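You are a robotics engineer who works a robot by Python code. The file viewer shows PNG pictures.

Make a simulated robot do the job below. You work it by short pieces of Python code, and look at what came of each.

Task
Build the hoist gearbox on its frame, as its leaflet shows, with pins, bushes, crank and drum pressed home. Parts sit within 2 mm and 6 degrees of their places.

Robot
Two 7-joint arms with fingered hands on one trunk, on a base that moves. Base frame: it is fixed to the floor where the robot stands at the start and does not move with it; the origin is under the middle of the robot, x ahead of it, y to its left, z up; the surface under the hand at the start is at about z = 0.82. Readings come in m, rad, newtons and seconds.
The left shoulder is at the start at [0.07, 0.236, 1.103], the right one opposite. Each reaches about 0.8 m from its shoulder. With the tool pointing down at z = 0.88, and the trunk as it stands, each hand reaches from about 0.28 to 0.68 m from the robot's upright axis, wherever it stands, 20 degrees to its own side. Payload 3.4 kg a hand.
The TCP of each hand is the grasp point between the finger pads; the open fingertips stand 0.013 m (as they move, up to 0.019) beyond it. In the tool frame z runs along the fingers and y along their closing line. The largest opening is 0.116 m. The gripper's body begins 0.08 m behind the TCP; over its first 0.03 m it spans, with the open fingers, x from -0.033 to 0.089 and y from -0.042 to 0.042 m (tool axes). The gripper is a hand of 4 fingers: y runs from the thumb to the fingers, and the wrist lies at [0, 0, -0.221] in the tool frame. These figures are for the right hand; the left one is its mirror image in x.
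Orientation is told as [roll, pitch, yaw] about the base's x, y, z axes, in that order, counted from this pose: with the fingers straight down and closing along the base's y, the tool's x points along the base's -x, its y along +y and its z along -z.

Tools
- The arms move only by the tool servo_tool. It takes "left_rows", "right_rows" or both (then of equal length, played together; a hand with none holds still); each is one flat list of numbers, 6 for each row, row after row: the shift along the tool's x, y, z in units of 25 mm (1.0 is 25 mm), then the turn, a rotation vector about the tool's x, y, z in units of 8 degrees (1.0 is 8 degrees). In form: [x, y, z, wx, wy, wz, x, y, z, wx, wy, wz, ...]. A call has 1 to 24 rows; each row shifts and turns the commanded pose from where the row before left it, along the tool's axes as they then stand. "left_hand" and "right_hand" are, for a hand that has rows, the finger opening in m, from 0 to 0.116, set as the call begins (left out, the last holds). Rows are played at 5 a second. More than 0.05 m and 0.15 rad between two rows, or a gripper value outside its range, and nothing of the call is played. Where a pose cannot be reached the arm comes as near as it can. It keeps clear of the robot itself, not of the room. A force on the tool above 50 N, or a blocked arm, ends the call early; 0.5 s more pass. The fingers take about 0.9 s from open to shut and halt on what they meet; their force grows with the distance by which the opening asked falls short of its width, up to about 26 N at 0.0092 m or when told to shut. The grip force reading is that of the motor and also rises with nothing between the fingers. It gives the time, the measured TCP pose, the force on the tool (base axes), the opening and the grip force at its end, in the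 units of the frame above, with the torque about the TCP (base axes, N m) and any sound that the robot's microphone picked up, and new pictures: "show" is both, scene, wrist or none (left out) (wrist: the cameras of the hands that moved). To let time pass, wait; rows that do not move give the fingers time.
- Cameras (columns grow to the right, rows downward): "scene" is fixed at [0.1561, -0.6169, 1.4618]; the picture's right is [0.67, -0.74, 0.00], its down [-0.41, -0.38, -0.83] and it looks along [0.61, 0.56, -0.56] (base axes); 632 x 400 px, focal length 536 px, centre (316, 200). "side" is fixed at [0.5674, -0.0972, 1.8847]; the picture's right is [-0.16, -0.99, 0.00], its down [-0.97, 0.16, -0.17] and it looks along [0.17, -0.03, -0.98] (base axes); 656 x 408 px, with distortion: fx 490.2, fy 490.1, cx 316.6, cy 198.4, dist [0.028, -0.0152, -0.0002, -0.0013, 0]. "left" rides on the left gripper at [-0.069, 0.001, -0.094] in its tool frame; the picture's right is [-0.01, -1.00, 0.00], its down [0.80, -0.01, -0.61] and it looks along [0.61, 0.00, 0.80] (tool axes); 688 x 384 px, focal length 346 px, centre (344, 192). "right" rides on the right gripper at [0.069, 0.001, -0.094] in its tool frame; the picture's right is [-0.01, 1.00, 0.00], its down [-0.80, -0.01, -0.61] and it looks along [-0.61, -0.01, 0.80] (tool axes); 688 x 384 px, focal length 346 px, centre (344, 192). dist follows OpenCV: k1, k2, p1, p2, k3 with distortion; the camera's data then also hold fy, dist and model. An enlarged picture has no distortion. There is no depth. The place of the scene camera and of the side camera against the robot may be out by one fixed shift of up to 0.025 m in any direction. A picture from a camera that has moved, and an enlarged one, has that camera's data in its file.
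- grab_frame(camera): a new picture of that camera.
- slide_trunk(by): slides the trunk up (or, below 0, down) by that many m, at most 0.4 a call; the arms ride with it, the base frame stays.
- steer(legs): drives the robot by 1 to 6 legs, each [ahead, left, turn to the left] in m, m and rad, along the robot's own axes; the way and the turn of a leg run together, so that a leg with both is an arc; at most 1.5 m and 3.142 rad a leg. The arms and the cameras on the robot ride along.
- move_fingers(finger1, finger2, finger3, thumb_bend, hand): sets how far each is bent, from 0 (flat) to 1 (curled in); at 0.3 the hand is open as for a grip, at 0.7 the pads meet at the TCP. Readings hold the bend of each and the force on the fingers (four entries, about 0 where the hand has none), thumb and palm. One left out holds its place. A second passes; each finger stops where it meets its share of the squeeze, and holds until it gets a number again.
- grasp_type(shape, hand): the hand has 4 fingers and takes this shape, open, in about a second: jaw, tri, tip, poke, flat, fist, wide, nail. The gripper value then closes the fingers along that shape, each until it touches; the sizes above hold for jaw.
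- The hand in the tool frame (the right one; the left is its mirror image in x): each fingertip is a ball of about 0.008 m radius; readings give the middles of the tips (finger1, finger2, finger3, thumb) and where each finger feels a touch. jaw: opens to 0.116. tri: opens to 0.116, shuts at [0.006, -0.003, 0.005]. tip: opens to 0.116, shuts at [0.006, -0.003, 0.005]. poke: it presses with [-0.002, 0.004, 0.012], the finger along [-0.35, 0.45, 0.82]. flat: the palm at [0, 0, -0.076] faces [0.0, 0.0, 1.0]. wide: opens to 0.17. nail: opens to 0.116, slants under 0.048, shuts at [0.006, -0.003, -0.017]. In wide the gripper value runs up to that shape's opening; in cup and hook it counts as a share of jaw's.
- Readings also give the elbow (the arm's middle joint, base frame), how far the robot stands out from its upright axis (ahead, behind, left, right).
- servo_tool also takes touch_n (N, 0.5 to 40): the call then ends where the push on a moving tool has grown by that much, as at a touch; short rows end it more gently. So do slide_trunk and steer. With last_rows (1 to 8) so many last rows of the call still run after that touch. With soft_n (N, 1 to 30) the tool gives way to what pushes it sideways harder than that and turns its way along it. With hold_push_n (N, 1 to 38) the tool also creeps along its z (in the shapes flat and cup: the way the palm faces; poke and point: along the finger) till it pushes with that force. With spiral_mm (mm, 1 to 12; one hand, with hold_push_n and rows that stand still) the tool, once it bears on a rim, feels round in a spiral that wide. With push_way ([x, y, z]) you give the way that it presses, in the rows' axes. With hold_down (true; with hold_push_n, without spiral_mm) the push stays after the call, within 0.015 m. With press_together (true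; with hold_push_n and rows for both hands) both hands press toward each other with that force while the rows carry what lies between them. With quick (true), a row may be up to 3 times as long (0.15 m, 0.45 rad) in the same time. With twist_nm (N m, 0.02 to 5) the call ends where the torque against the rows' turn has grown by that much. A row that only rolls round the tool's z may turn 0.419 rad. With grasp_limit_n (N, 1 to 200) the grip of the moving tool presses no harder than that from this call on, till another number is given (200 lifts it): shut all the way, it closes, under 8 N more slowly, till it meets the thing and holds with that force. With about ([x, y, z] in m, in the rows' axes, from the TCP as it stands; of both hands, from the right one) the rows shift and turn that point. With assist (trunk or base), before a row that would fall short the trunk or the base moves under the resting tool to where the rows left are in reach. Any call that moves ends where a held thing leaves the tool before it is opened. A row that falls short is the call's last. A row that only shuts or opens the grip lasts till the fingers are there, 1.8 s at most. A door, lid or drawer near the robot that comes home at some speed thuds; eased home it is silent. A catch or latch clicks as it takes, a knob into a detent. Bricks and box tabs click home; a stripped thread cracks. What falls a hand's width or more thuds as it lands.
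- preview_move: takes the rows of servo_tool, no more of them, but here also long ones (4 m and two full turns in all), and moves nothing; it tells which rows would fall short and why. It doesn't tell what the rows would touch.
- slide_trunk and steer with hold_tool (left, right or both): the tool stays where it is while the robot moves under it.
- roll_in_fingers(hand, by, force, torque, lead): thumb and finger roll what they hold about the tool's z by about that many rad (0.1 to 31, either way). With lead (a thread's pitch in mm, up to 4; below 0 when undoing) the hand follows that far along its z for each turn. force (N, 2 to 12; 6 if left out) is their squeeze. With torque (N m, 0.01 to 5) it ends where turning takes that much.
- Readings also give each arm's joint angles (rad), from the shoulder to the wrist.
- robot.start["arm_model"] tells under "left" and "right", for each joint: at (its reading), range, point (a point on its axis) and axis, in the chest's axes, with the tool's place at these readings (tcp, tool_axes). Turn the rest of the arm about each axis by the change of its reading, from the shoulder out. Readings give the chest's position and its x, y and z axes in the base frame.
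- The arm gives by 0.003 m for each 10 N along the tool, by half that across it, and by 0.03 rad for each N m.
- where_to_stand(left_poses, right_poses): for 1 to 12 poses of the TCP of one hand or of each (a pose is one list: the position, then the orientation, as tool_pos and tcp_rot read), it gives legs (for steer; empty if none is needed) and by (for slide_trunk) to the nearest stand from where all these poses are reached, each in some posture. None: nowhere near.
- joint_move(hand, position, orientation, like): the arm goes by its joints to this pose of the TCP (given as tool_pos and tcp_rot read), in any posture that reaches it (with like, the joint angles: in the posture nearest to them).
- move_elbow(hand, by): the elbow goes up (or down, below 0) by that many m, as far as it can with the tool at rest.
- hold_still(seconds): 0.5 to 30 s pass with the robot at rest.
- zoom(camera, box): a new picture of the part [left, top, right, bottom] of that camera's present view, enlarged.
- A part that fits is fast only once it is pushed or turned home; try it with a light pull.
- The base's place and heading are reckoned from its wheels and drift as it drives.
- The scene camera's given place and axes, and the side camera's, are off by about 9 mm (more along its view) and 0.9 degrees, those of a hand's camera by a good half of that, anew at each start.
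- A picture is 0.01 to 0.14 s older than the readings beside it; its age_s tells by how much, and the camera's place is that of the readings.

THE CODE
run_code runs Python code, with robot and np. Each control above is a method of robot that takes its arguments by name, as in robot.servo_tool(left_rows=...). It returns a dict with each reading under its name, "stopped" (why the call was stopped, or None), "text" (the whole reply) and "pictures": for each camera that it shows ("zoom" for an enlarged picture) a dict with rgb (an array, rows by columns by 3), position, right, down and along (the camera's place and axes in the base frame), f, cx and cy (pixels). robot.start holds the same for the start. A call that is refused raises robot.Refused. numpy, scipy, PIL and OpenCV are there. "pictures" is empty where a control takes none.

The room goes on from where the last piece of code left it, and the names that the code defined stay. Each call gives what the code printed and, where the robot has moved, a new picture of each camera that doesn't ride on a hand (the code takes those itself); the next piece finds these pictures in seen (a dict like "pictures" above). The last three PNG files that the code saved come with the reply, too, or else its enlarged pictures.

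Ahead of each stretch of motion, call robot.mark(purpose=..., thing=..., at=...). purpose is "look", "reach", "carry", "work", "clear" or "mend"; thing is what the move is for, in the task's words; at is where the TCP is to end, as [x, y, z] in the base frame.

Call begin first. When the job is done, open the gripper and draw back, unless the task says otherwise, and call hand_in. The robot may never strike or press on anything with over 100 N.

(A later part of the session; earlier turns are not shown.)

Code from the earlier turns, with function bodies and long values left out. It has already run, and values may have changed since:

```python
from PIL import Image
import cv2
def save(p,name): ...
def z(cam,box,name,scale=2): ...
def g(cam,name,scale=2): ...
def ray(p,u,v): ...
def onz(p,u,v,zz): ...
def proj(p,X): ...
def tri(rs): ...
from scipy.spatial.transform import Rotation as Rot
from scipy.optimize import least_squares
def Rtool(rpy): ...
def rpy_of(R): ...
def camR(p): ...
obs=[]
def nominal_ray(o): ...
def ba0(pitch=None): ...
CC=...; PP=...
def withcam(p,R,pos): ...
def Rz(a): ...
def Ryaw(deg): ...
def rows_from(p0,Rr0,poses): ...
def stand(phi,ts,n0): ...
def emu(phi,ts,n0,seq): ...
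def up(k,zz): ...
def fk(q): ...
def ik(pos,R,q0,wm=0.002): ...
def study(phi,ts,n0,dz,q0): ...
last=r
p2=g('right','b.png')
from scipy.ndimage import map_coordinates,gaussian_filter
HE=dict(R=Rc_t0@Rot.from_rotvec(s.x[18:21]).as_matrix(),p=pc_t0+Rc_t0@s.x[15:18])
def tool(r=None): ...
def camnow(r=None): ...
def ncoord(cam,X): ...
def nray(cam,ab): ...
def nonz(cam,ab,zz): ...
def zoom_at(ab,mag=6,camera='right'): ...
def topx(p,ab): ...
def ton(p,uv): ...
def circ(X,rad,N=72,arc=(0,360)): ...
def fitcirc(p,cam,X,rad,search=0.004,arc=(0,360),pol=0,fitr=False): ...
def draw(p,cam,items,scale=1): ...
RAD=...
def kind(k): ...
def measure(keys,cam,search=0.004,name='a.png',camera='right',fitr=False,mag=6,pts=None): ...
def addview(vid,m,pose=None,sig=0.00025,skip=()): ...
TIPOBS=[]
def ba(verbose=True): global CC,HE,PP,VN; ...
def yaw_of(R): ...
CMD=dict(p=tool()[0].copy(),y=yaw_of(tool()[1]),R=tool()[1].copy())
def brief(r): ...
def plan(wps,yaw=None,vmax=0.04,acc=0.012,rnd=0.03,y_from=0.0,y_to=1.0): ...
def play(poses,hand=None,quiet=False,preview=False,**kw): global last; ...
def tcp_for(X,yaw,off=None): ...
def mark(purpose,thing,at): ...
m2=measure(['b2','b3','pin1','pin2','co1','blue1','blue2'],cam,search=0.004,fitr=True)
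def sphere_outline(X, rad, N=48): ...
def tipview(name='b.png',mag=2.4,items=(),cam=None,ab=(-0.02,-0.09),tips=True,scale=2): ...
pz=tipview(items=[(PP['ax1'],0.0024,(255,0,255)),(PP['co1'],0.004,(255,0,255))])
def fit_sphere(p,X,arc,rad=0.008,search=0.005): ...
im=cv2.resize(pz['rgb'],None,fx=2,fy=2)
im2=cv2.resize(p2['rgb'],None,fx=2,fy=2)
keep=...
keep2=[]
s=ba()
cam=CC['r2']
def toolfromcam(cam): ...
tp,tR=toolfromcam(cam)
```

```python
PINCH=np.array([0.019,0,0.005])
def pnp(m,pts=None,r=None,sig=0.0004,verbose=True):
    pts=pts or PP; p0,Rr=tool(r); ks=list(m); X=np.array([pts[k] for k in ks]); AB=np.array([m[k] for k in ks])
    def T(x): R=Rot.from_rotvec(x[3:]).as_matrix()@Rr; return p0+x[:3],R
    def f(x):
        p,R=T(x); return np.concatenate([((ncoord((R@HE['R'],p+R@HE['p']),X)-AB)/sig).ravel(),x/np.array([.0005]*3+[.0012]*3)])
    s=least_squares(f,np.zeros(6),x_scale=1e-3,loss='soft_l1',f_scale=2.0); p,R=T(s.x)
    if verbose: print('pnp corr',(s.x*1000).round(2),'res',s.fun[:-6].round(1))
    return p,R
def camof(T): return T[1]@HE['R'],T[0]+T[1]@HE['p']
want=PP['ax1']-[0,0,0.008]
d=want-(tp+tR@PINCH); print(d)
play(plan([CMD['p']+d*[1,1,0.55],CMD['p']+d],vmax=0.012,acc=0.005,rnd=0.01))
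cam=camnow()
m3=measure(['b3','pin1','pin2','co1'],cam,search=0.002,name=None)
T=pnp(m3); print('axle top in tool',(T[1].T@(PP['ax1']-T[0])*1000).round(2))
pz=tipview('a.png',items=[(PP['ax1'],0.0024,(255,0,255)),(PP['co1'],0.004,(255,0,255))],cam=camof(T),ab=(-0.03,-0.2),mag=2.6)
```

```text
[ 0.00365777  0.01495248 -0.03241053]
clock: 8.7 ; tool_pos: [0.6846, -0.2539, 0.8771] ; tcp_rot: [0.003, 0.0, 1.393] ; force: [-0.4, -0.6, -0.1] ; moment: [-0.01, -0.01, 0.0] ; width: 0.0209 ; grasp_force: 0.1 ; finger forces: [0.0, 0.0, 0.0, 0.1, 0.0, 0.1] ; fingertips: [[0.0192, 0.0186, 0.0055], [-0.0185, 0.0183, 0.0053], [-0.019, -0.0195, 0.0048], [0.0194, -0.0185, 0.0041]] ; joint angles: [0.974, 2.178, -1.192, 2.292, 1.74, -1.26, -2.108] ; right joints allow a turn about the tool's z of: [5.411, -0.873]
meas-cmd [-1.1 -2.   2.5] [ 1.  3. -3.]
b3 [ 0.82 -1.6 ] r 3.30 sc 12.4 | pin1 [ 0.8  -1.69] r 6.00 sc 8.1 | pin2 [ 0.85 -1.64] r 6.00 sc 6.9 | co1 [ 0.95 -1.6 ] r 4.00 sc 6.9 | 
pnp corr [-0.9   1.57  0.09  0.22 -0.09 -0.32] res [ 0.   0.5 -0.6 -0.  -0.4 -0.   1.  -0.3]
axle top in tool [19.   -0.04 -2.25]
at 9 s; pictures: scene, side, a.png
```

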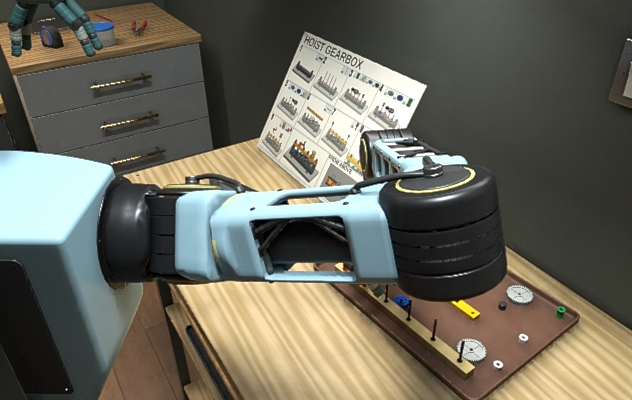

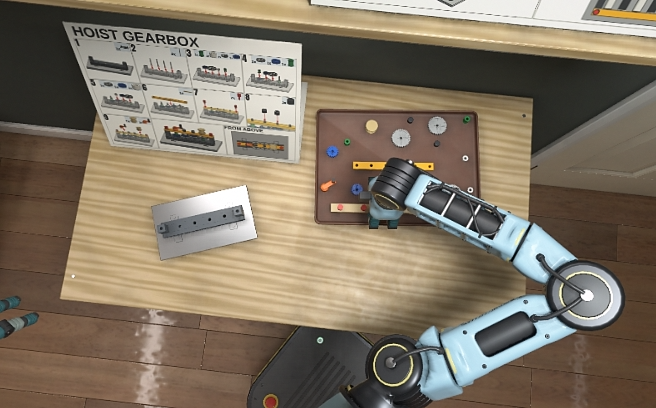

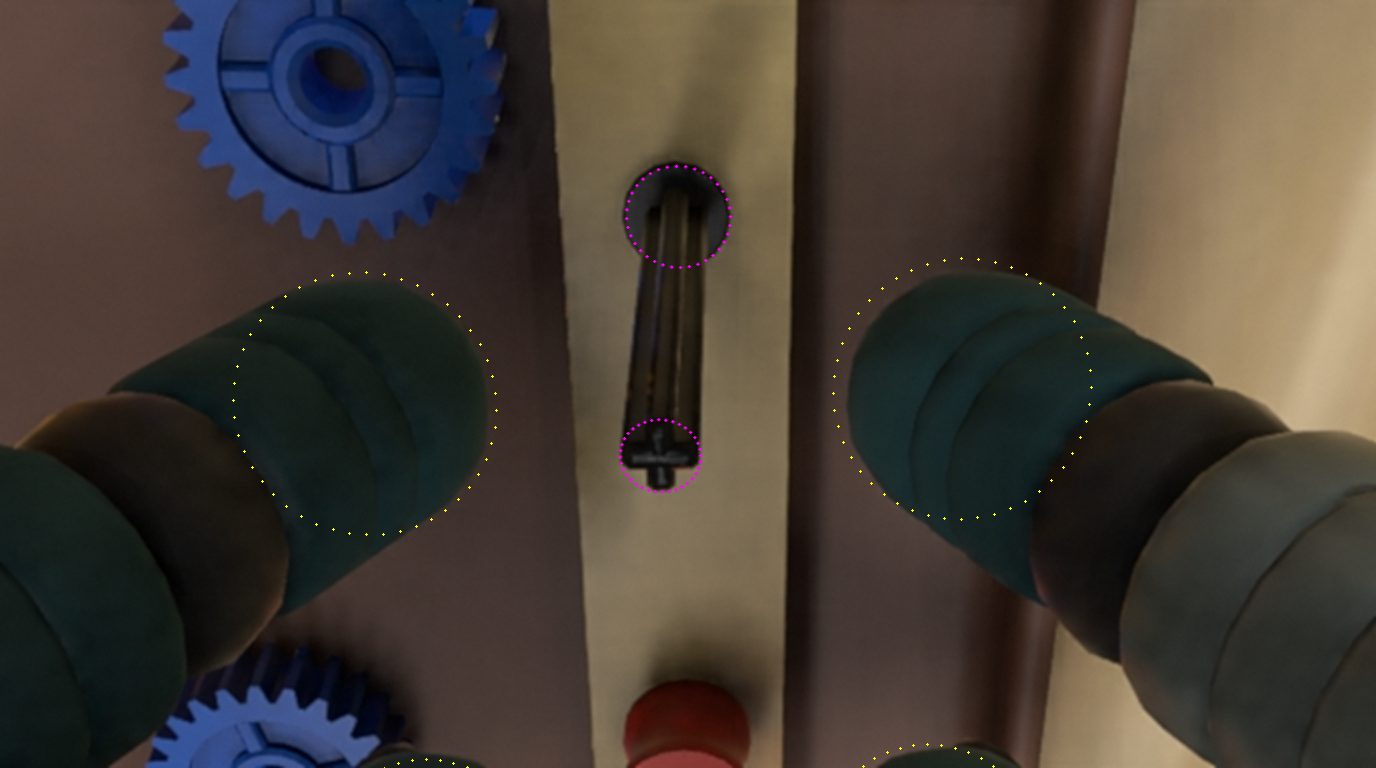

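```python
addview('r3',m3,sig=0.0004)
OFF=T[0]-CMD['p']; ROFF=T[1]@CMD['R'].T; print(OFF)
def grip(w,n=1,**kw): return play([(CMD['p'],CMD['y'])]*n,hand=w,**kw)
grip(0.0,grasp_limit_n=16)
pz=tipview('a.png',items=[(PP['ax1'],0.0024,(255,0,255)),(PP['co1'],0.004,(255,0,255))],cam=camof(T),ab=(-0.03,-0.2),mag=2.6)
```

```text
[-0.00195493 -0.00041854  0.00261652]
clock: 10.3 ; tool_pos: [0.6833, -0.254, 0.8778] ; tcp_rot: [0.003, 0.0, 1.393] ; force: [-0.2, -2.2, 0.5] ; mean force: [-0.18, -0.67, 0.42] ; moment: [-0.02, 0.04, -0.01] ; width: 0.0 ; grasp_force: 7.7 ; finger forces: [0.0, 0.0, 0.0, 0.1, 0.0, 0.0] ; fingertips: [[0.0187, 0.0045, 0.0036], [-0.0193, 0.0034, 0.0034], [-0.0194, -0.0033, 0.0032], [0.0184, -0.0047, 0.0041]] ; joint angles: [0.974, 2.178, -1.192, 2.29, 1.74, -1.26, -2.108] ; right joints allow a turn about the tool's z of: [5.411, -0.873]
meas-cmd [-2.4 -2.1  3.2] [ 1.  3. -3.]
at 10 s; pictures: scene, side, a.png
```

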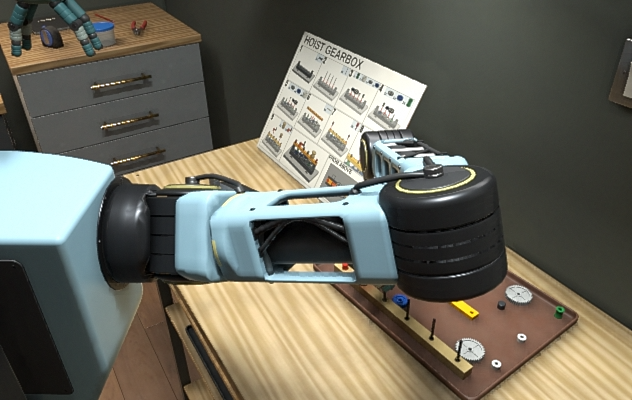

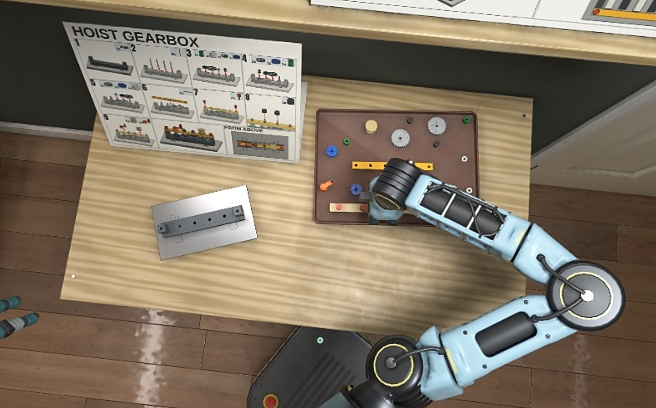

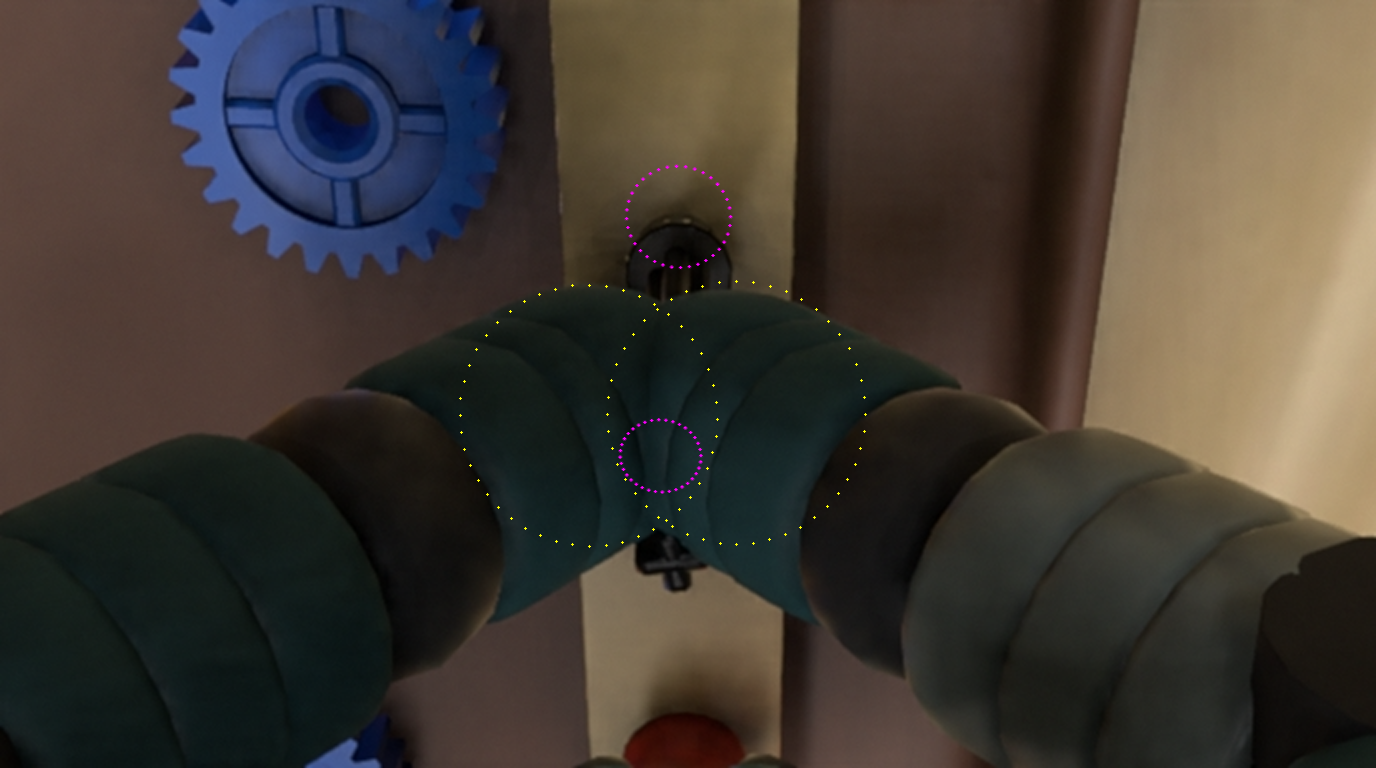

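```python
cam=camof(T)
for nme,uv,zz in (('top',(673,562),PP['ax1'][2]),('collar',(680,272),PP['co1'][2])):
    X=nonz(cam,ton(pz,(uv[0]/2-.25,uv[1]/2-.25)),zz); print(nme,(T[1].T@(X-T[0])*1000).round(2))
m=measure(['b3','b4','pin1','pin2','blue2'],cam,search=0.006,name=None)
print('side:'); m=measure(['green2','drum','pin1','white2','green1'],CC['side'],search=0.007,name=None,camera='side')
tipview('a.png',cam=cam,ab=(-0.03,-0.16),mag=6,tips=False,scale=1.5)
g('right','b.png',1.5)
print(last['text'])
```

```text
top [11.65  0.46 -2.24]
collar [14.37 -0.06 36.92]
b3 [0.63 2.52] r 3.30 sc 12.2 | b4 [0.48 2.55] r 3.30 sc 9.1 | pin1 [1.37 3.7 ] r 6.00 sc 8.1 | pin2 [-1.38 -4.15] r 6.00 sc 3.4 | blue2 [0.75 3.12] r 3.50 sc 7.0 | 
side:
green2 [-1.04  1.61] r 6.14 sc 7.2 | drum [0.15 1.53] r 13.00 sc 10.2 | pin1 [1.06 2.51] r 6.00 sc 7.7 | white2 [-0.68  2.42] r 6.20 sc 12.1 | green1 [0.51 1.4 ] r 6.14 sc 7.8 | 
clock: 10.3
left_tool_pos: [0.5428, 0.3777, 1.1516]
left_tcp_rot: [0.002, 0.002, 0.706]
left_force: [0.4, -0.2, -0.4]
left_mean force: [0.09, 0.14, 0.12]
left_moment: [-0.01, 0.0, 0.03]
left_width: 0.1162
left_grasp_force: 0.0
left_shape: jaw
left_bend: [0.3, 0.3, 0.3, 0.3]
left_finger forces: [0.0, 0.0, 0.0, 0.0, 0.0, 0.0]
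left_fingertips: [[-0.0197, 0.0655, 0.0053], [0.0182, 0.066, 0.0051], [0.0189, -0.0663, 0.0052], [-0.0184, -0.0662, 0.0047]]
left_joint angles: [2.089, 0.045, -1.614, 0.497, -1.29, 2.014, -1.066]
left_elbow: [0.2833, 0.2986, 1.2377]
right_tool_pos: [0.6833, -0.254, 0.8778]
right_tcp_rot: [0.003, 0.0, 1.393]
right_force: [-0.2, -2.2, 0.5]
right_mean force: [-0.18, -0.67, 0.42]
right_moment: [-0.02, 0.04, -0.01]
right_width: 0.0
right_grasp_force: 7.7
right_shape: tip
right_bend: [0.72, 0.72, 0.72, 0.71]
right_finger forces: [0.0, 0.0, 0.0, 0.1, 0.0, 0.0]
right_fingertips: [[0.0187, 0.0045, 0.0036], [-0.0193, 0.0034, 0.0034], [-0.0194, -0.0033, 0.0032], [0.0184, -0.0047, 0.0041]]
right_joint angles: [0.974, 2.178, -1.192, 2.29, 1.74, -1.26, -2.108]
right_elbow: [0.4688, -0.4584, 1.187]
right joints allow a turn about the tool's z of: [5.411, -0.873]
trunk travel left (down, up): [-0.61, 0.33]
robot x, y, heading: [0.1886, -0.0688, 0.708]
stands out: [0.657, 0.263, 0.292, 0.542]
chest position: [0.1911, -0.0706, 1.1038]
chest axes: [[0.7609, 0.6489, -0.0016], [-0.6489, 0.7609, 0.0016], [0.0022, -0.0002, 1.0]]
at 10 s; pictures: a.png, b.png
```

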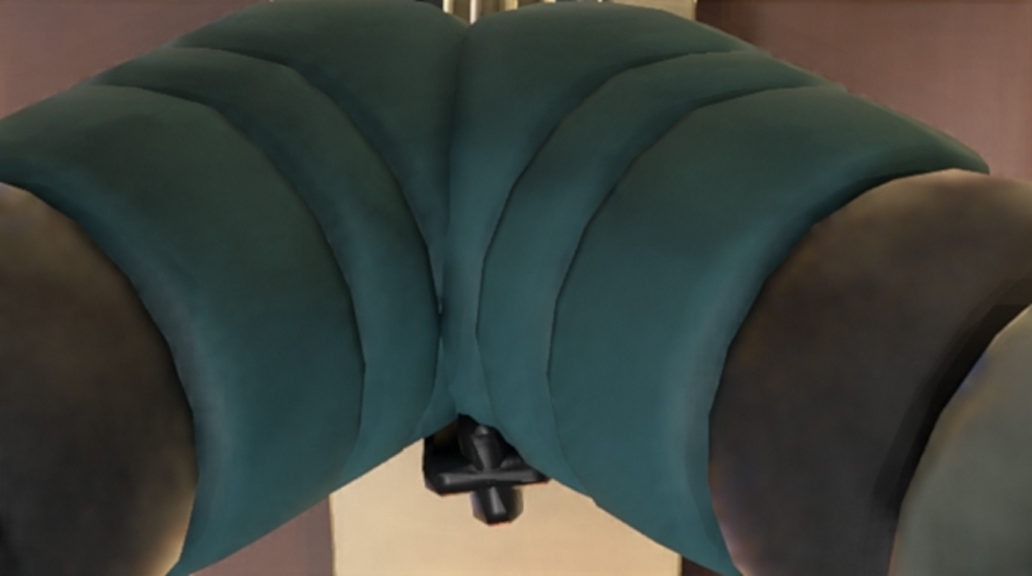

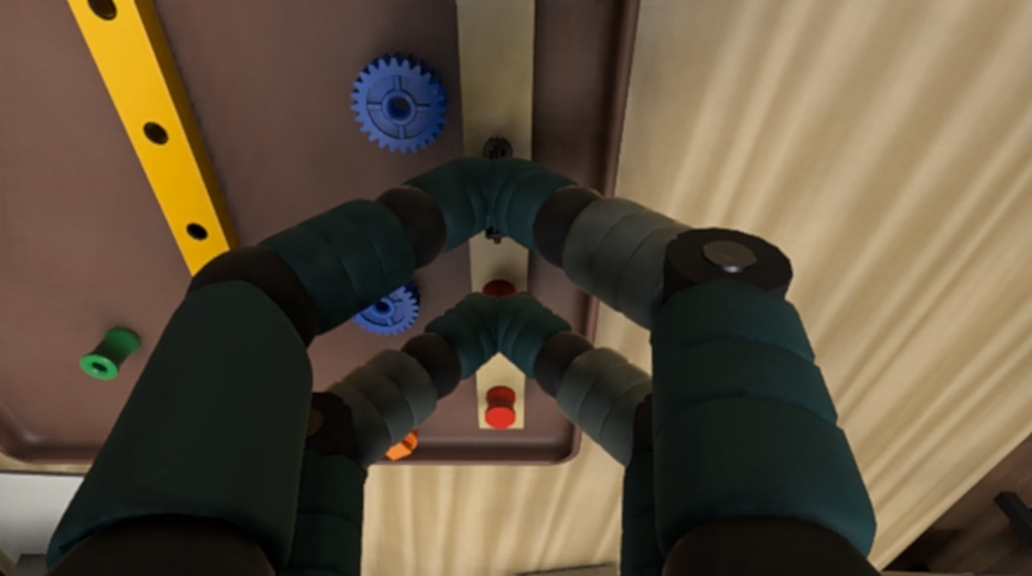

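```python
mark('mend','axle 1',CMD['p'])
grip(0.014)
def guess(): return CMD['p']+OFF, ROFF@CMD['R']
def pnp(m,pts=None,sig=0.0004,verbose=True,sp=0.001):
    global OFF,ROFF
    pts=pts or PP; p0=(guess()[0]*2+tool()[0])/3; Rr=tool()[1]; ks=list(m); X=np.array([pts[k] for k in ks]); AB=np.array([m[k] for k in ks])
    def T(x): R=Rot.from_rotvec(x[3:]).as_matrix()@Rr; return p0+x[:3],R
    def f(x):
        p,R=T(x); return np.concatenate([((ncoord((R@HE['R'],p+R@HE['p']),X)-AB)/sig).ravel(),x/np.array([sp]*3+[.0012]*3)])
    s=least_squares(f,np.zeros(6),x_scale=1e-3,loss='soft_l1',f_scale=2.0); p,R=T(s.x)
    OFF=p-CMD['p']; ROFF=R@CMD['R'].T
    if verbose: print('pnp corr',(s.x*1000).round(2),'OFF',(OFF*1000).round(2),'res',s.fun[:-6].round(1))
    return p,R
TRAYK=[k for k in PP if k[0] not in 'HP']
def retray(keys=('green2','drum','white2','green1','pin1','white1','b6','b1','pin2'),search=0.005,name=None,apply=True):
    m=measure(keys,CC['side'],search=search,name=name,camera='side')
    A=np.array([PP[k][:2] for k in m]); B=np.array([nonz(CC['side'],m[k],PP[k][2])[:2] for k in m]); c0=A.mean(0)
    f=lambda x:((A-c0)@Rz(x[2])[:2,:2].T+c0+x[:2]-B).ravel()
    s=least_squares(f,np.zeros(3),loss='soft_l1',f_scale=0.0002,x_scale=1e-3); print('tray',(s.x*1000).round(2),'res',(s.fun*1000).round(1))
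    if apply:
        for k in TRAYK: PP[k][:2]=(PP[k][:2]-c0)@Rz(s.x[2])[:2,:2].T+c0+s.x[:2]
PP0={k:v.copy() for k,v in PP.items()}
retray(('green2','drum','white2','green1','pin1','white1','b1','blue3'))
cam=camof(guess())
m4=measure(['b3','b4','pin1','pin2','co1','blue2'],cam,search=0.003,name=None)
T=pnp({k:m4[k] for k in ('b3','b4','pin1','pin2')})
X=nonz(camof(T),m4['co1'],PP['co1'][2]); print('collar in tool',(T[1].T@(X-T[0])*1000).round(2))
pz=tipview('a.png',items=[(PP['ax1'],0.0024,(255,0,255)),(PP['co1'],0.004,(255,0,255))],cam=camof(T),ab=(-0.03,-0.2),mag=3.5,scale=1.5)
```

```text
clock: 11.3 ; tool_pos: [0.6842, -0.2523, 0.8768] ; tcp_rot: [0.003, 0.0, 1.393] ; force: [-0.7, -0.1, -0.4] ; mean force: [-0.4, -1.04, 0.36] ; moment: [0.0, -0.01, -0.04] ; width: 0.015 ; grasp_force: 0.1 ; finger forces: [0.0, 0.0, 0.0, 0.0, 0.0, 0.0] ; fingertips: [[0.0191, 0.0159, 0.0056], [-0.0191, 0.0139, 0.005], [-0.0188, -0.0151, 0.005], [0.0189, -0.0148, 0.0052]] ; joint angles: [0.974, 2.176, -1.19, 2.29, 1.74, -1.26, -2.108] ; right joints allow a turn about the tool's z of: [5.411, -0.873]
meas-cmd [-1.5 -0.4  2.2] [ 1.  3. -3.]
green2 [-1.03  1.62] r 6.14 sc 7.2 | drum [0.14 1.55] r 13.00 sc 10.2 | white2 [-0.69  2.41] r 6.20 sc 12.1 | green1 [0.52 1.4 ] r 6.14 sc 7.8 | pin1 [1.07 2.53] r 6.00 sc 7.7 | white1 [-1.02  2.51] r 6.20 sc 11.7 | b1 [0.53 1.85] r 3.30 sc 13.8 | blue3 [0.07 2.33] r 3.50 sc 7.6 | 
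tray [-0.01  1.97 -5.68] res [ 0.   0.   0.  -0.  -0.2  0.1  0.   0.3 -0.3 -0.   0.1 -0.4 -0.1  0.1
  0.6 -0.6]
b3 [-0.16 -0.62] r 3.30 sc 12.3 | b4 [-0.17 -0.57] r 3.30 sc 8.6 | pin1 [-0.02  0.14] r 6.00 sc 8.2 | pin2 [-0.09  0.08] r 6.00 sc 7.4 | co1 [-0.29 -0.36] r 4.00 sc 6.7 | blue2 [-0.07 -0.38] r 3.50 sc 6.1 | 
pnp corr [ 0.11  0.43 -0.38 -0.19 -1.16  1.73] OFF [-1.68  0.02  2.11] res [ 0.   1.9 -0.1 -0.5 -0.3  0.3  0.3 -1.4]
collar in tool [16.79  0.44 36.41]
at 11 s; pictures: scene, side, a.png
```

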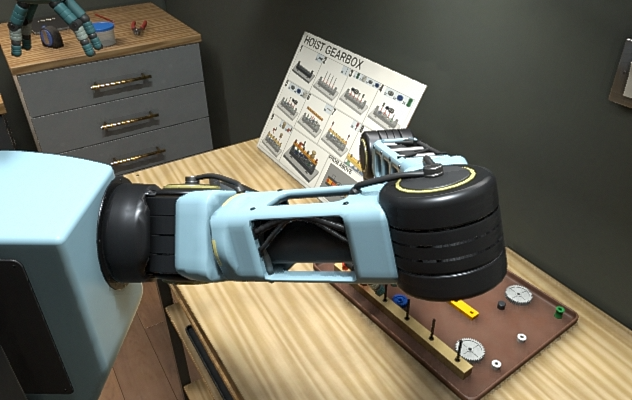

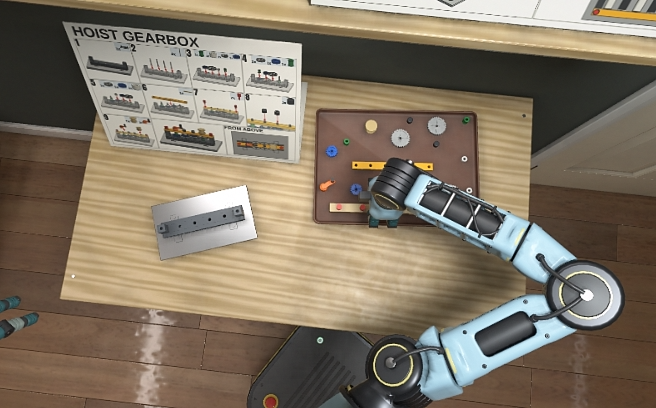

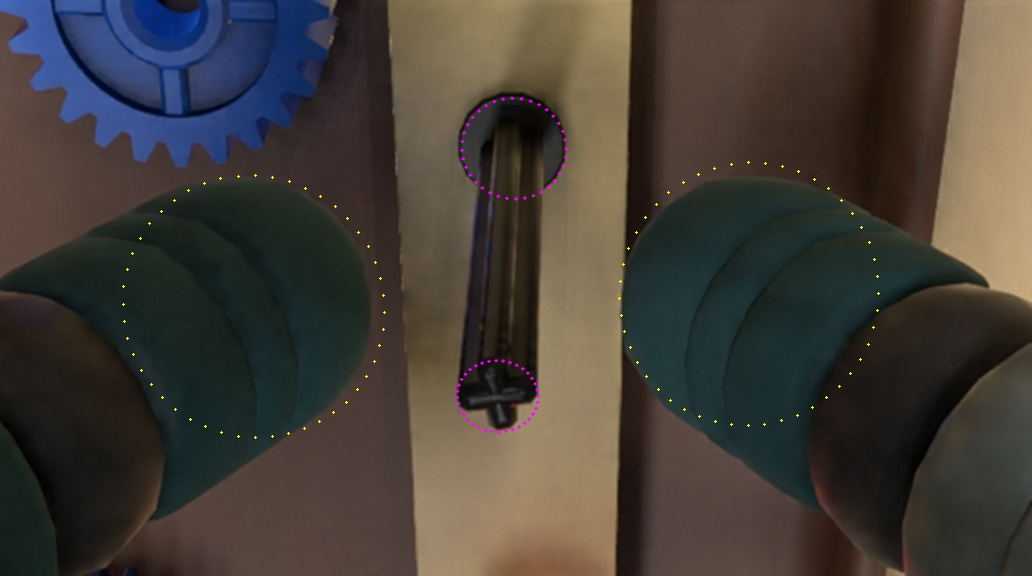

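```python
def shift_tool(d,n=1,**kw):
    d=CMD['R']@np.array(d,float); return play([(CMD['p']+d*(i+1)/n,CMD['y']) for i in range(n)],**kw)
shift_tool([-0.0023,0.0002,0],quiet=True)
AXV=dict(ab=(-0.03,-0.2),mag=3.5,scale=1.5)
pz=tipview('a.png',cam=camof(guess()),items=[(PP['ax1'],0.0024,(255,0,255)),(PP['co1'],0.004,(255,0,255))],**AXV)
grip(0.0035,n=2)
pz=tipview('b.png',cam=camof(guess()),items=[(PP['ax1'],0.0024,(255,0,255)),(PP['co1'],0.004,(255,0,255))],**AXV)
```

```text
meas-cmd [-0.7 -1.7  1.6] [ 1.  3. -3.]
clock: 13.4 ; tool_pos: [0.6851, -0.2515, 0.8765] ; tcp_rot: [0.003, 0.0, 1.393] ; force: [0.3, -0.8, -0.6] ; mean force: [0.05, 0.13, 0.26] ; moment: [-0.02, -0.01, 0.05] ; width: 0.0045 ; grasp_force: 0.1 ; finger forces: [0.3, 0.0, 0.0, 0.0, 0.2, 0.0] ; fingertips: [[0.0187, 0.0101, 0.0046], [-0.0189, 0.0092, 0.0035], [-0.0188, -0.0088, 0.0041], [0.0177, -0.0096, 0.0035]] ; joint angles: [0.972, 2.171, -1.187, 2.292, 1.738, -1.262, -2.1] ; right joints allow a turn about the tool's z of: [5.411, -0.873]
meas-cmd [-0.8 -1.9  1.9] [ 1.  3. -3.]
at 14 s; pictures: scene, side, a.png, b.png
```

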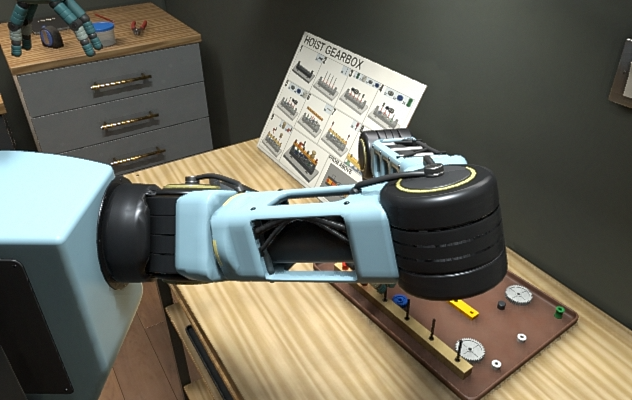

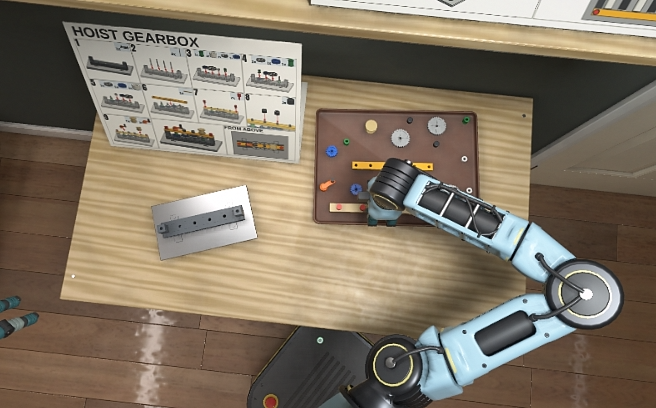

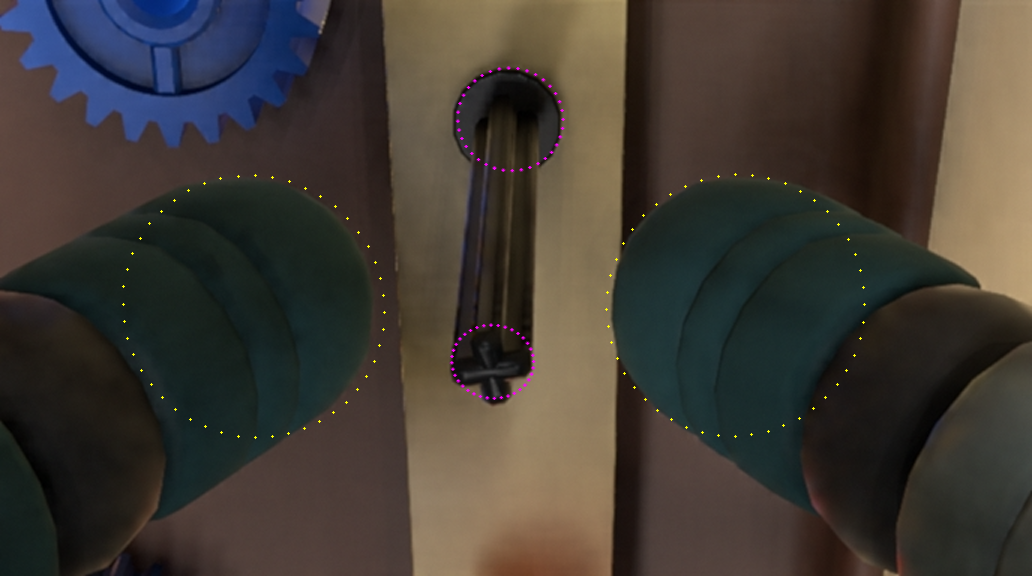

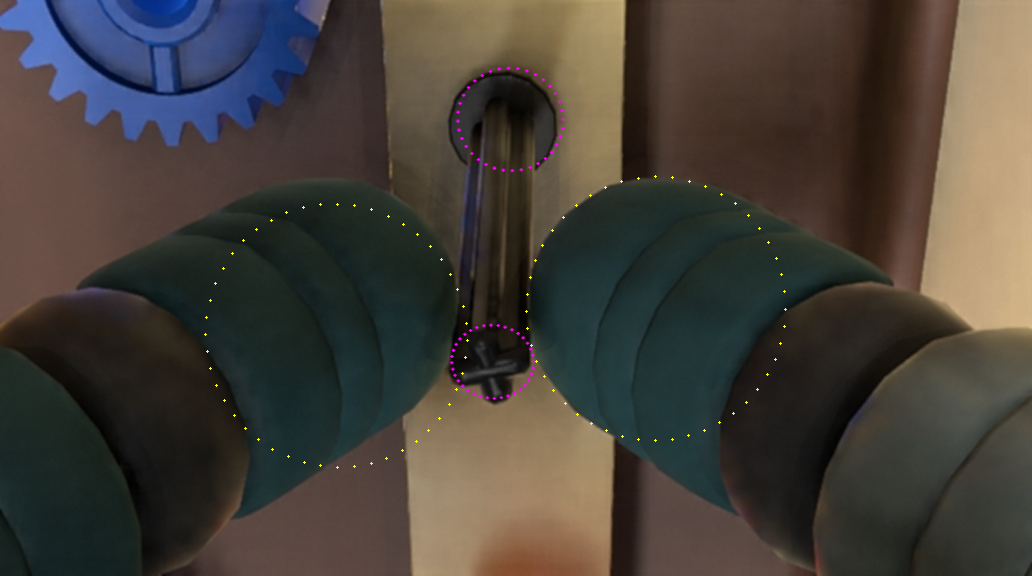

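```python
grip(0.0004,n=3)
pz=tipview('b.png',cam=camof(guess()),items=[(PP['ax1'],0.0024,(255,0,255)),(PP['co1'],0.004,(255,0,255))],tips=False,**AXV)
```

```text
clock: 14.7 ; tool_pos: [0.685, -0.2515, 0.8765] ; tcp_rot: [0.003, 0.0, 1.393] ; force: [-0.6, 0.4, -1.0] ; mean force: [-0.17, 0.02, 0.03] ; moment: [-0.01, 0.01, 0.02] ; width: 0.0008 ; grasp_force: 16.0 ; finger forces: [15.2, 0.0, 0.0, 0.0, 15.1, 0.1] ; fingertips: [[0.0189, 0.0073, 0.0039], [-0.019, 0.0055, 0.0042], [-0.0188, -0.0052, 0.0033], [0.0189, -0.0067, 0.0043]] ; touch: [[0.0193, 0.0035, 0.0039], -, -, [0.0193, -0.0014, 0.0043]] ; joint angles: [0.972, 2.171, -1.187, 2.292, 1.738, -1.262, -2.1] ; right joints allow a turn about the tool's z of: [5.411, -0.873]
meas-cmd [-0.9 -1.9  1.9] [ 1.  3. -3.]
at 15 s; pictures: scene, side, b.png
```

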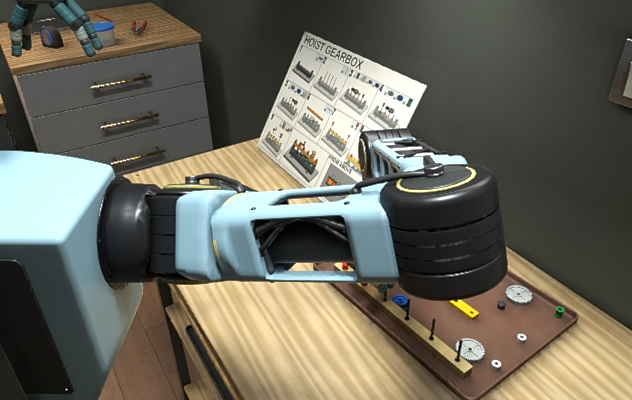

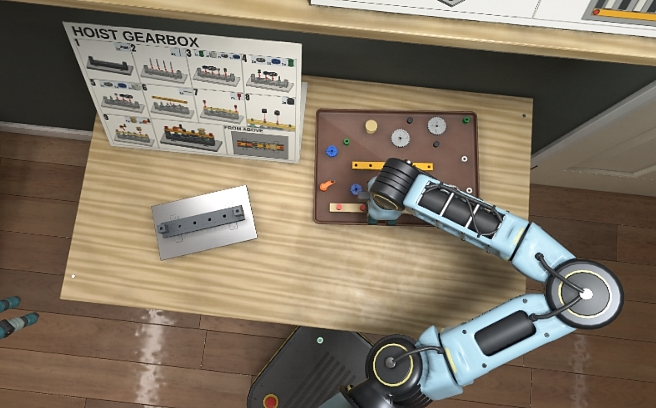

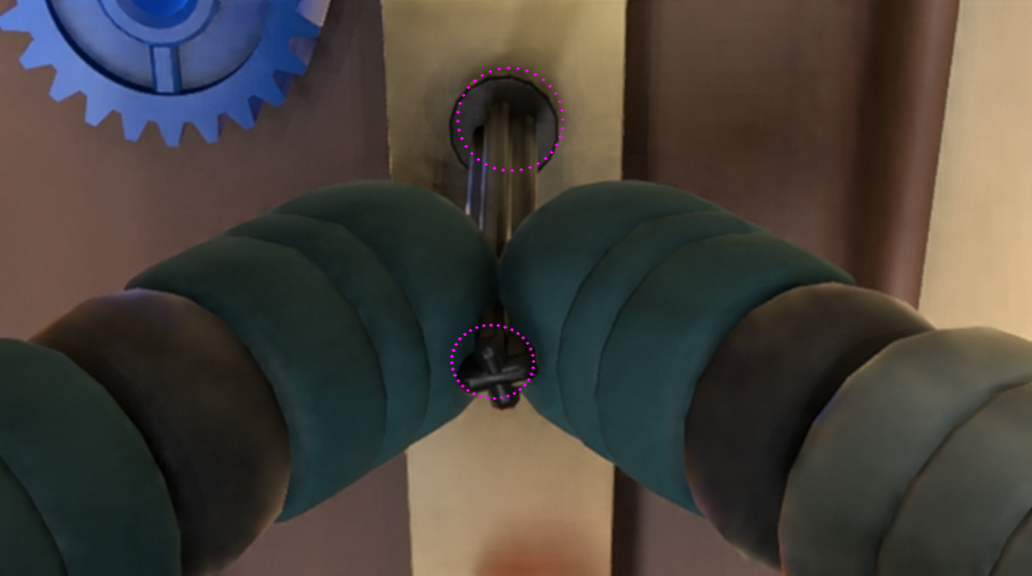

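```python
FY=np.degrees(np.arctan2(*(PP['H1']-PP['H4'])[[1,0]])); print('frame yaw',FY)
def cmd_for(X,yaw,off=None): return tcp_for(X,yaw,off)-OFF
tgt=cmd_for(PP['H4']+[0,0,0.058],FY)
mark('carry','axle 1',tcp_for(PP['H4']+[0,0,0.033],FY))
p0=CMD['p'].copy()
play([(p0+[0,0,dz],CMD['y']) for dz in (0.002,0.006,0.012,0.02,0.03)],grasp_limit_n=6,hand=0.0004)
pz=tipview('b.png',cam=camof(guess()),tips=False,ab=(-0.03,-0.25),mag=3.5,scale=1.5)
```

```text
frame yaw 92.88613822570449
clock: 16.2 ; tool_pos: [0.6839, -0.2498, 0.9072] ; tcp_rot: [0.001, 0.0, 1.393] ; force: [0.1, 0.1, 0.7] ; moment: [-0.03, 0.04, 0.04] ; width: 0.0007 ; grasp_force: 5.7 ; finger forces: [6.2, 0.0, 0.0, 0.0, 6.0, 0.0] ; fingertips: [[0.0187, 0.0075, 0.0046], [-0.0191, 0.0064, 0.004], [-0.0196, -0.0057, 0.0037], [0.0189, -0.0079, 0.0034]] ; touch: [[0.0187, 0.0013, 0.0045], -, -, [0.0189, -0.0021, 0.0043]] ; joint angles: [1.0, 2.197, -1.105, 2.288, 1.808, -1.349, -2.117] ; right joints allow a turn about the tool's z of: [5.411, -0.873]
meas-cmd [-2.  -0.2  2.6] [ 0.  1. -3.]
at 16 s; pictures: scene, side, b.png
```

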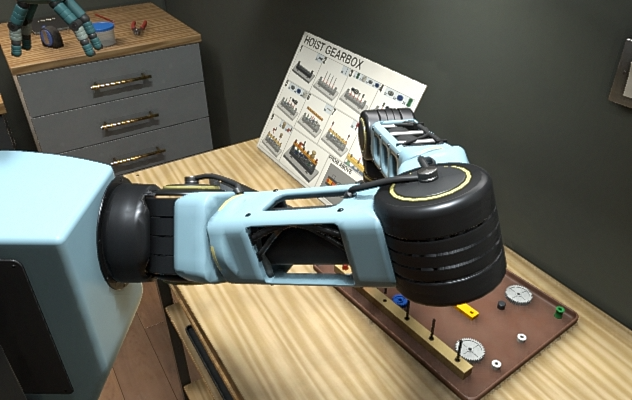

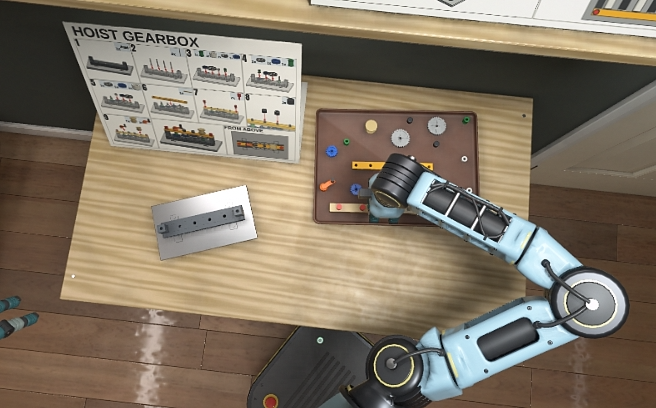

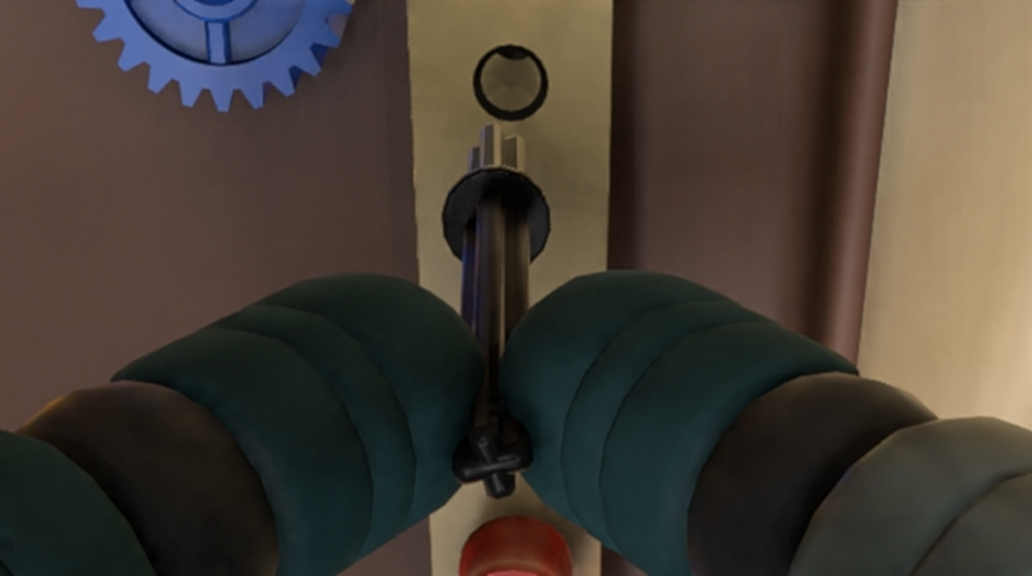

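```python
pzA=pz
p0=CMD['p'].copy()
play(plan([[p0[0],p0[1]+0.02,0.945],[tgt[0],tgt[1]-0.01,0.945],tgt],FY))
cam=camof(guess())
m5=measure(['H1','H2','H3','H4'],cam,search=0.005,name='a.png')
pz=tipview('b.png',cam=cam,tips=False,ab=(-0.03,-0.25),mag=3.5,scale=1.5)
g('right','c.png',1.5)
```

```text
clock: 19.3 ; tool_pos: [0.7238, 0.0924, 0.9108] ; tcp_rot: [0.002, 0.003, 1.623] ; force: [0.7, -0.1, -0.2] ; moment: [0.01, 0.0, 0.03] ; width: 0.0006 ; grasp_force: 5.4 ; finger forces: [6.0, 0.0, 0.1, 0.0, 6.0, 0.0] ; fingertips: [[0.0194, 0.0072, 0.0042], [-0.0191, 0.0064, 0.004], [-0.0196, -0.0057, 0.0037], [0.0189, -0.0079, 0.0034]] ; touch: [[0.0195, 0.001, 0.0041], -, -, [0.0194, -0.0026, 0.0045]] ; joint angles: [1.368, 0.794, -1.206, 1.618, 1.436, -1.798, -1.707] ; right joints allow a turn about the tool's z of: [4.712, -1.222]
meas-cmd [-1.5  0.2  2.8] [-3.  2.  2.]
H1 [-1.44  5.08] r 3.28 sc 2.9 | H2 [-1.13  0.81] r 3.28 sc 10.1 | H3 [4.01 0.72] r 3.28 sc 3.2 | H4 [-1.22  0.78] r 3.28 sc 7.7 |
at 19 s; pictures: scene, side, a.png, b.png, c.png
```

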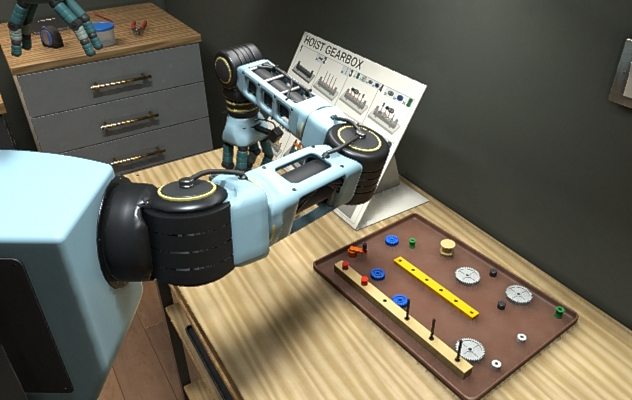

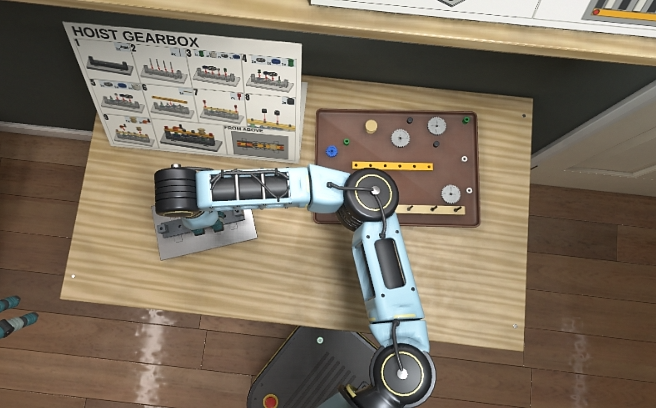

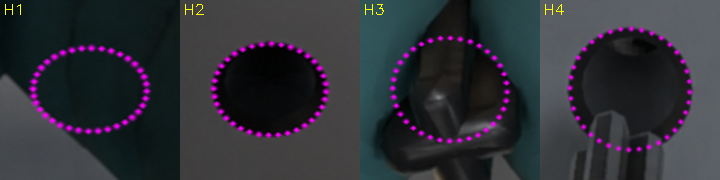

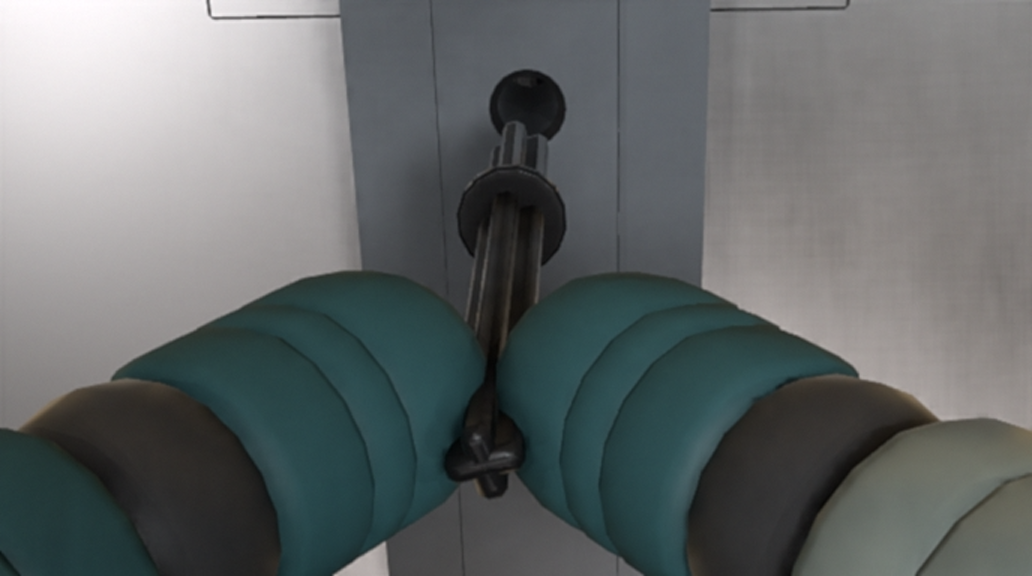

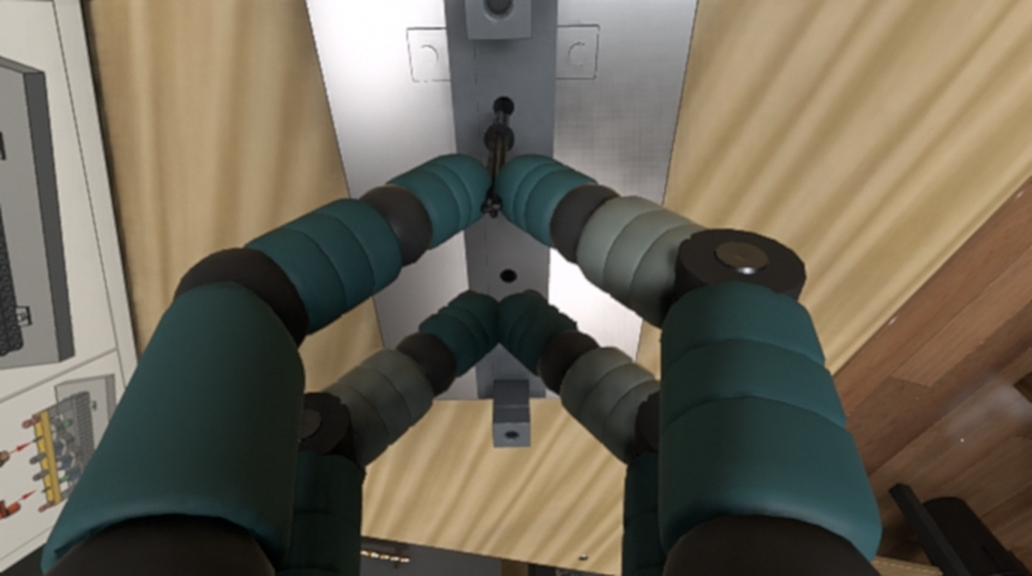

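```python
RAD['P']=0.0036
mP=measure(['P1','P2'],cam,search=0.003,name='a.png',fitr=True)
T=pnp({k:m5[k] for k in ('H2','H4')})
def tool_onz(ab,zt):
    d=HE['R']@np.array([ab[0],ab[1],1]); return HE['p']+d*(zt-HE['p'][2])/d[2]
CT=(HE['R'],HE['p'])
def px(p,u,v,sc=1.5): return ton(p,((u+.5)/sc-.5,(v+.5)/sc-.5))
for P_,top,col,tip in ((pzA,(492,464),(497,222),(492,124)),(pz,(486,465),(512,217),(514,121))):
    Tt=tool_onz(px(P_,*top),-0.0024); C=tool_onz(px(P_,*col),0.0368)
    C2,rd,sc=fitcirc(P_,CT,C,0.0041,0.001,arc=(-110,110),fitr=True)
    u=(C2-Tt)/np.linalg.norm(C2-Tt)
    print('top',(Tt*1e3).round(2),'collar',(C*1e3).round(2),(C2*1e3).round(2),rd,'u',u.round(3))
    for L in (0.013,0.014,0.015,0.016,0.017):
        E=C2+u*L; print(L,((topx(P_,ncoord(CT,E+[0.0023,-0.0005,0]))[0]+.5)*1.5).round(1),end=';')
    print()
print('hole in tool',(T[1].T@(PP['H4']-T[0])*1e3).round(2))
tipview('b.png',cam=cam,tips=False,ab=(-0.02,-0.42),mag=6,scale=1.5)
```

```text
P1 [-1.11  1.96] r 3.45 sc 4.8 | P2 [-1.43 -0.27] r 3.56 sc 3.4 | 
pnp corr [ 1.12 -0.72  0.03 -0.01 -0.09 -0.7 ] OFF [-0.48 -0.63  2.35] res [-0.6  0.1  0.4 -0.1]
top [18.24  0.18 -2.4 ] collar [17.92 -0.78 36.8 ] [18.01 -0.86 36.8 ] 0.00415 u [-0.006 -0.026  1.   ]
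0.013 [490.1 135.4];0.014 [490.2 131.4];0.015 [490.3 127.4];0.016 [490.4 123.5];0.017 [490.5 119.6];
top [18.17 -0.18 -2.4 ] collar [18.29  0.38 36.8 ] [18.1   0.32 36.8 ] 0.00416 u [-0.002  0.013  1.   ]
0.013 [510.8 133.4];0.014 [511.3 129.3];0.015 [511.8 125.3];0.016 [512.2 121.3];0.017 [512.7 117.4];
hole in tool [18.1   1.06 63.3 ]
at 19 s; pictures: a.png, b.png
```

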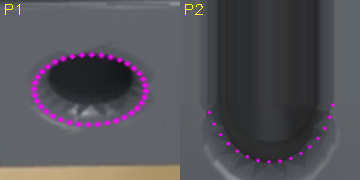

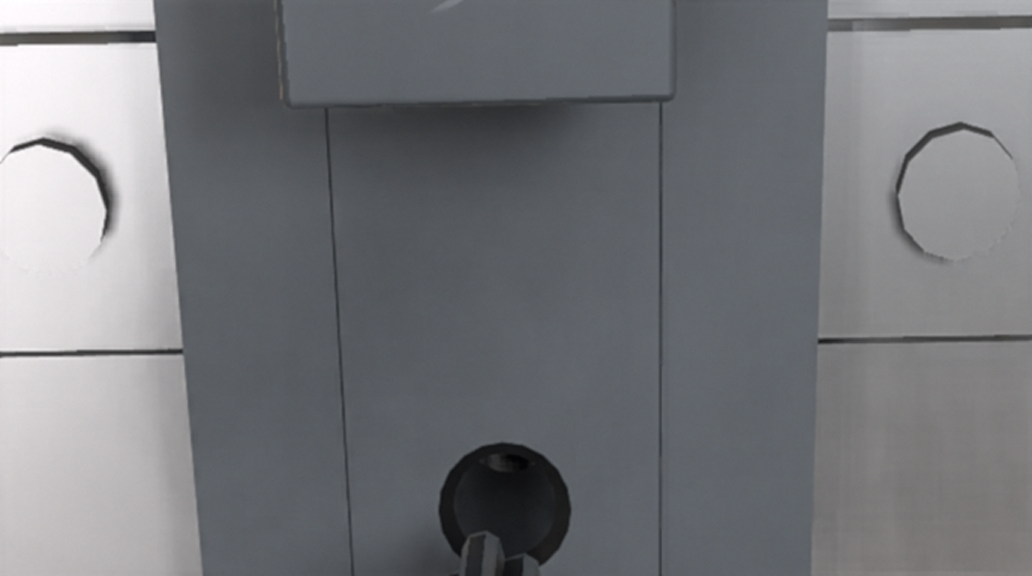

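```python
def down_tool(dxy,dz,step=0.004,**kw):
    d=CMD['R']@np.array([dxy[0],dxy[1],0]); N=int(np.ceil(abs(dz)/step)); p0=CMD['p'].copy()
    return play([(p0+d-[0,0,dz*(i+1)/N],CMD['y']) for i in range(N)],**kw)
down_tool((0.0000,0.0005),0.025,touch_n=3)
pz=tipview('b.png',cam=camof(guess()),tips=False,items=[(PP['H4']+[0,0,0.001],0.00415,(255,0,255))],ab=(-0.03,-0.25),mag=3.5,scale=1.5)
```

```text
clock: 21.2 ; tool_pos: [0.7233, 0.0909, 0.8864] ; tcp_rot: [0.002, 0.002, 1.623] ; force: [0.2, -0.8, 0.7] ; moment: [0.01, 0.02, -0.04] ; width: 0.0006 ; grasp_force: 5.7 ; finger forces: [6.0, 0.0, 0.1, 0.0, 6.0, 0.1] ; fingertips: [[0.0194, 0.0072, 0.0042], [-0.0191, 0.0064, 0.004], [-0.0196, -0.0057, 0.0037], [0.0189, -0.0079, 0.0034]] ; touch: [[0.0196, 0.0024, 0.0046], -, -, [0.0189, -0.003, 0.004]] ; joint angles: [1.321, 0.805, -1.222, 1.628, 1.405, -1.745, -1.709] ; right joints allow a turn about the tool's z of: [4.712, -1.222]
meas-cmd [-1.5 -1.2  3.4] [-2.  2.  2.]
at 21 s; pictures: scene, side, b.png
```

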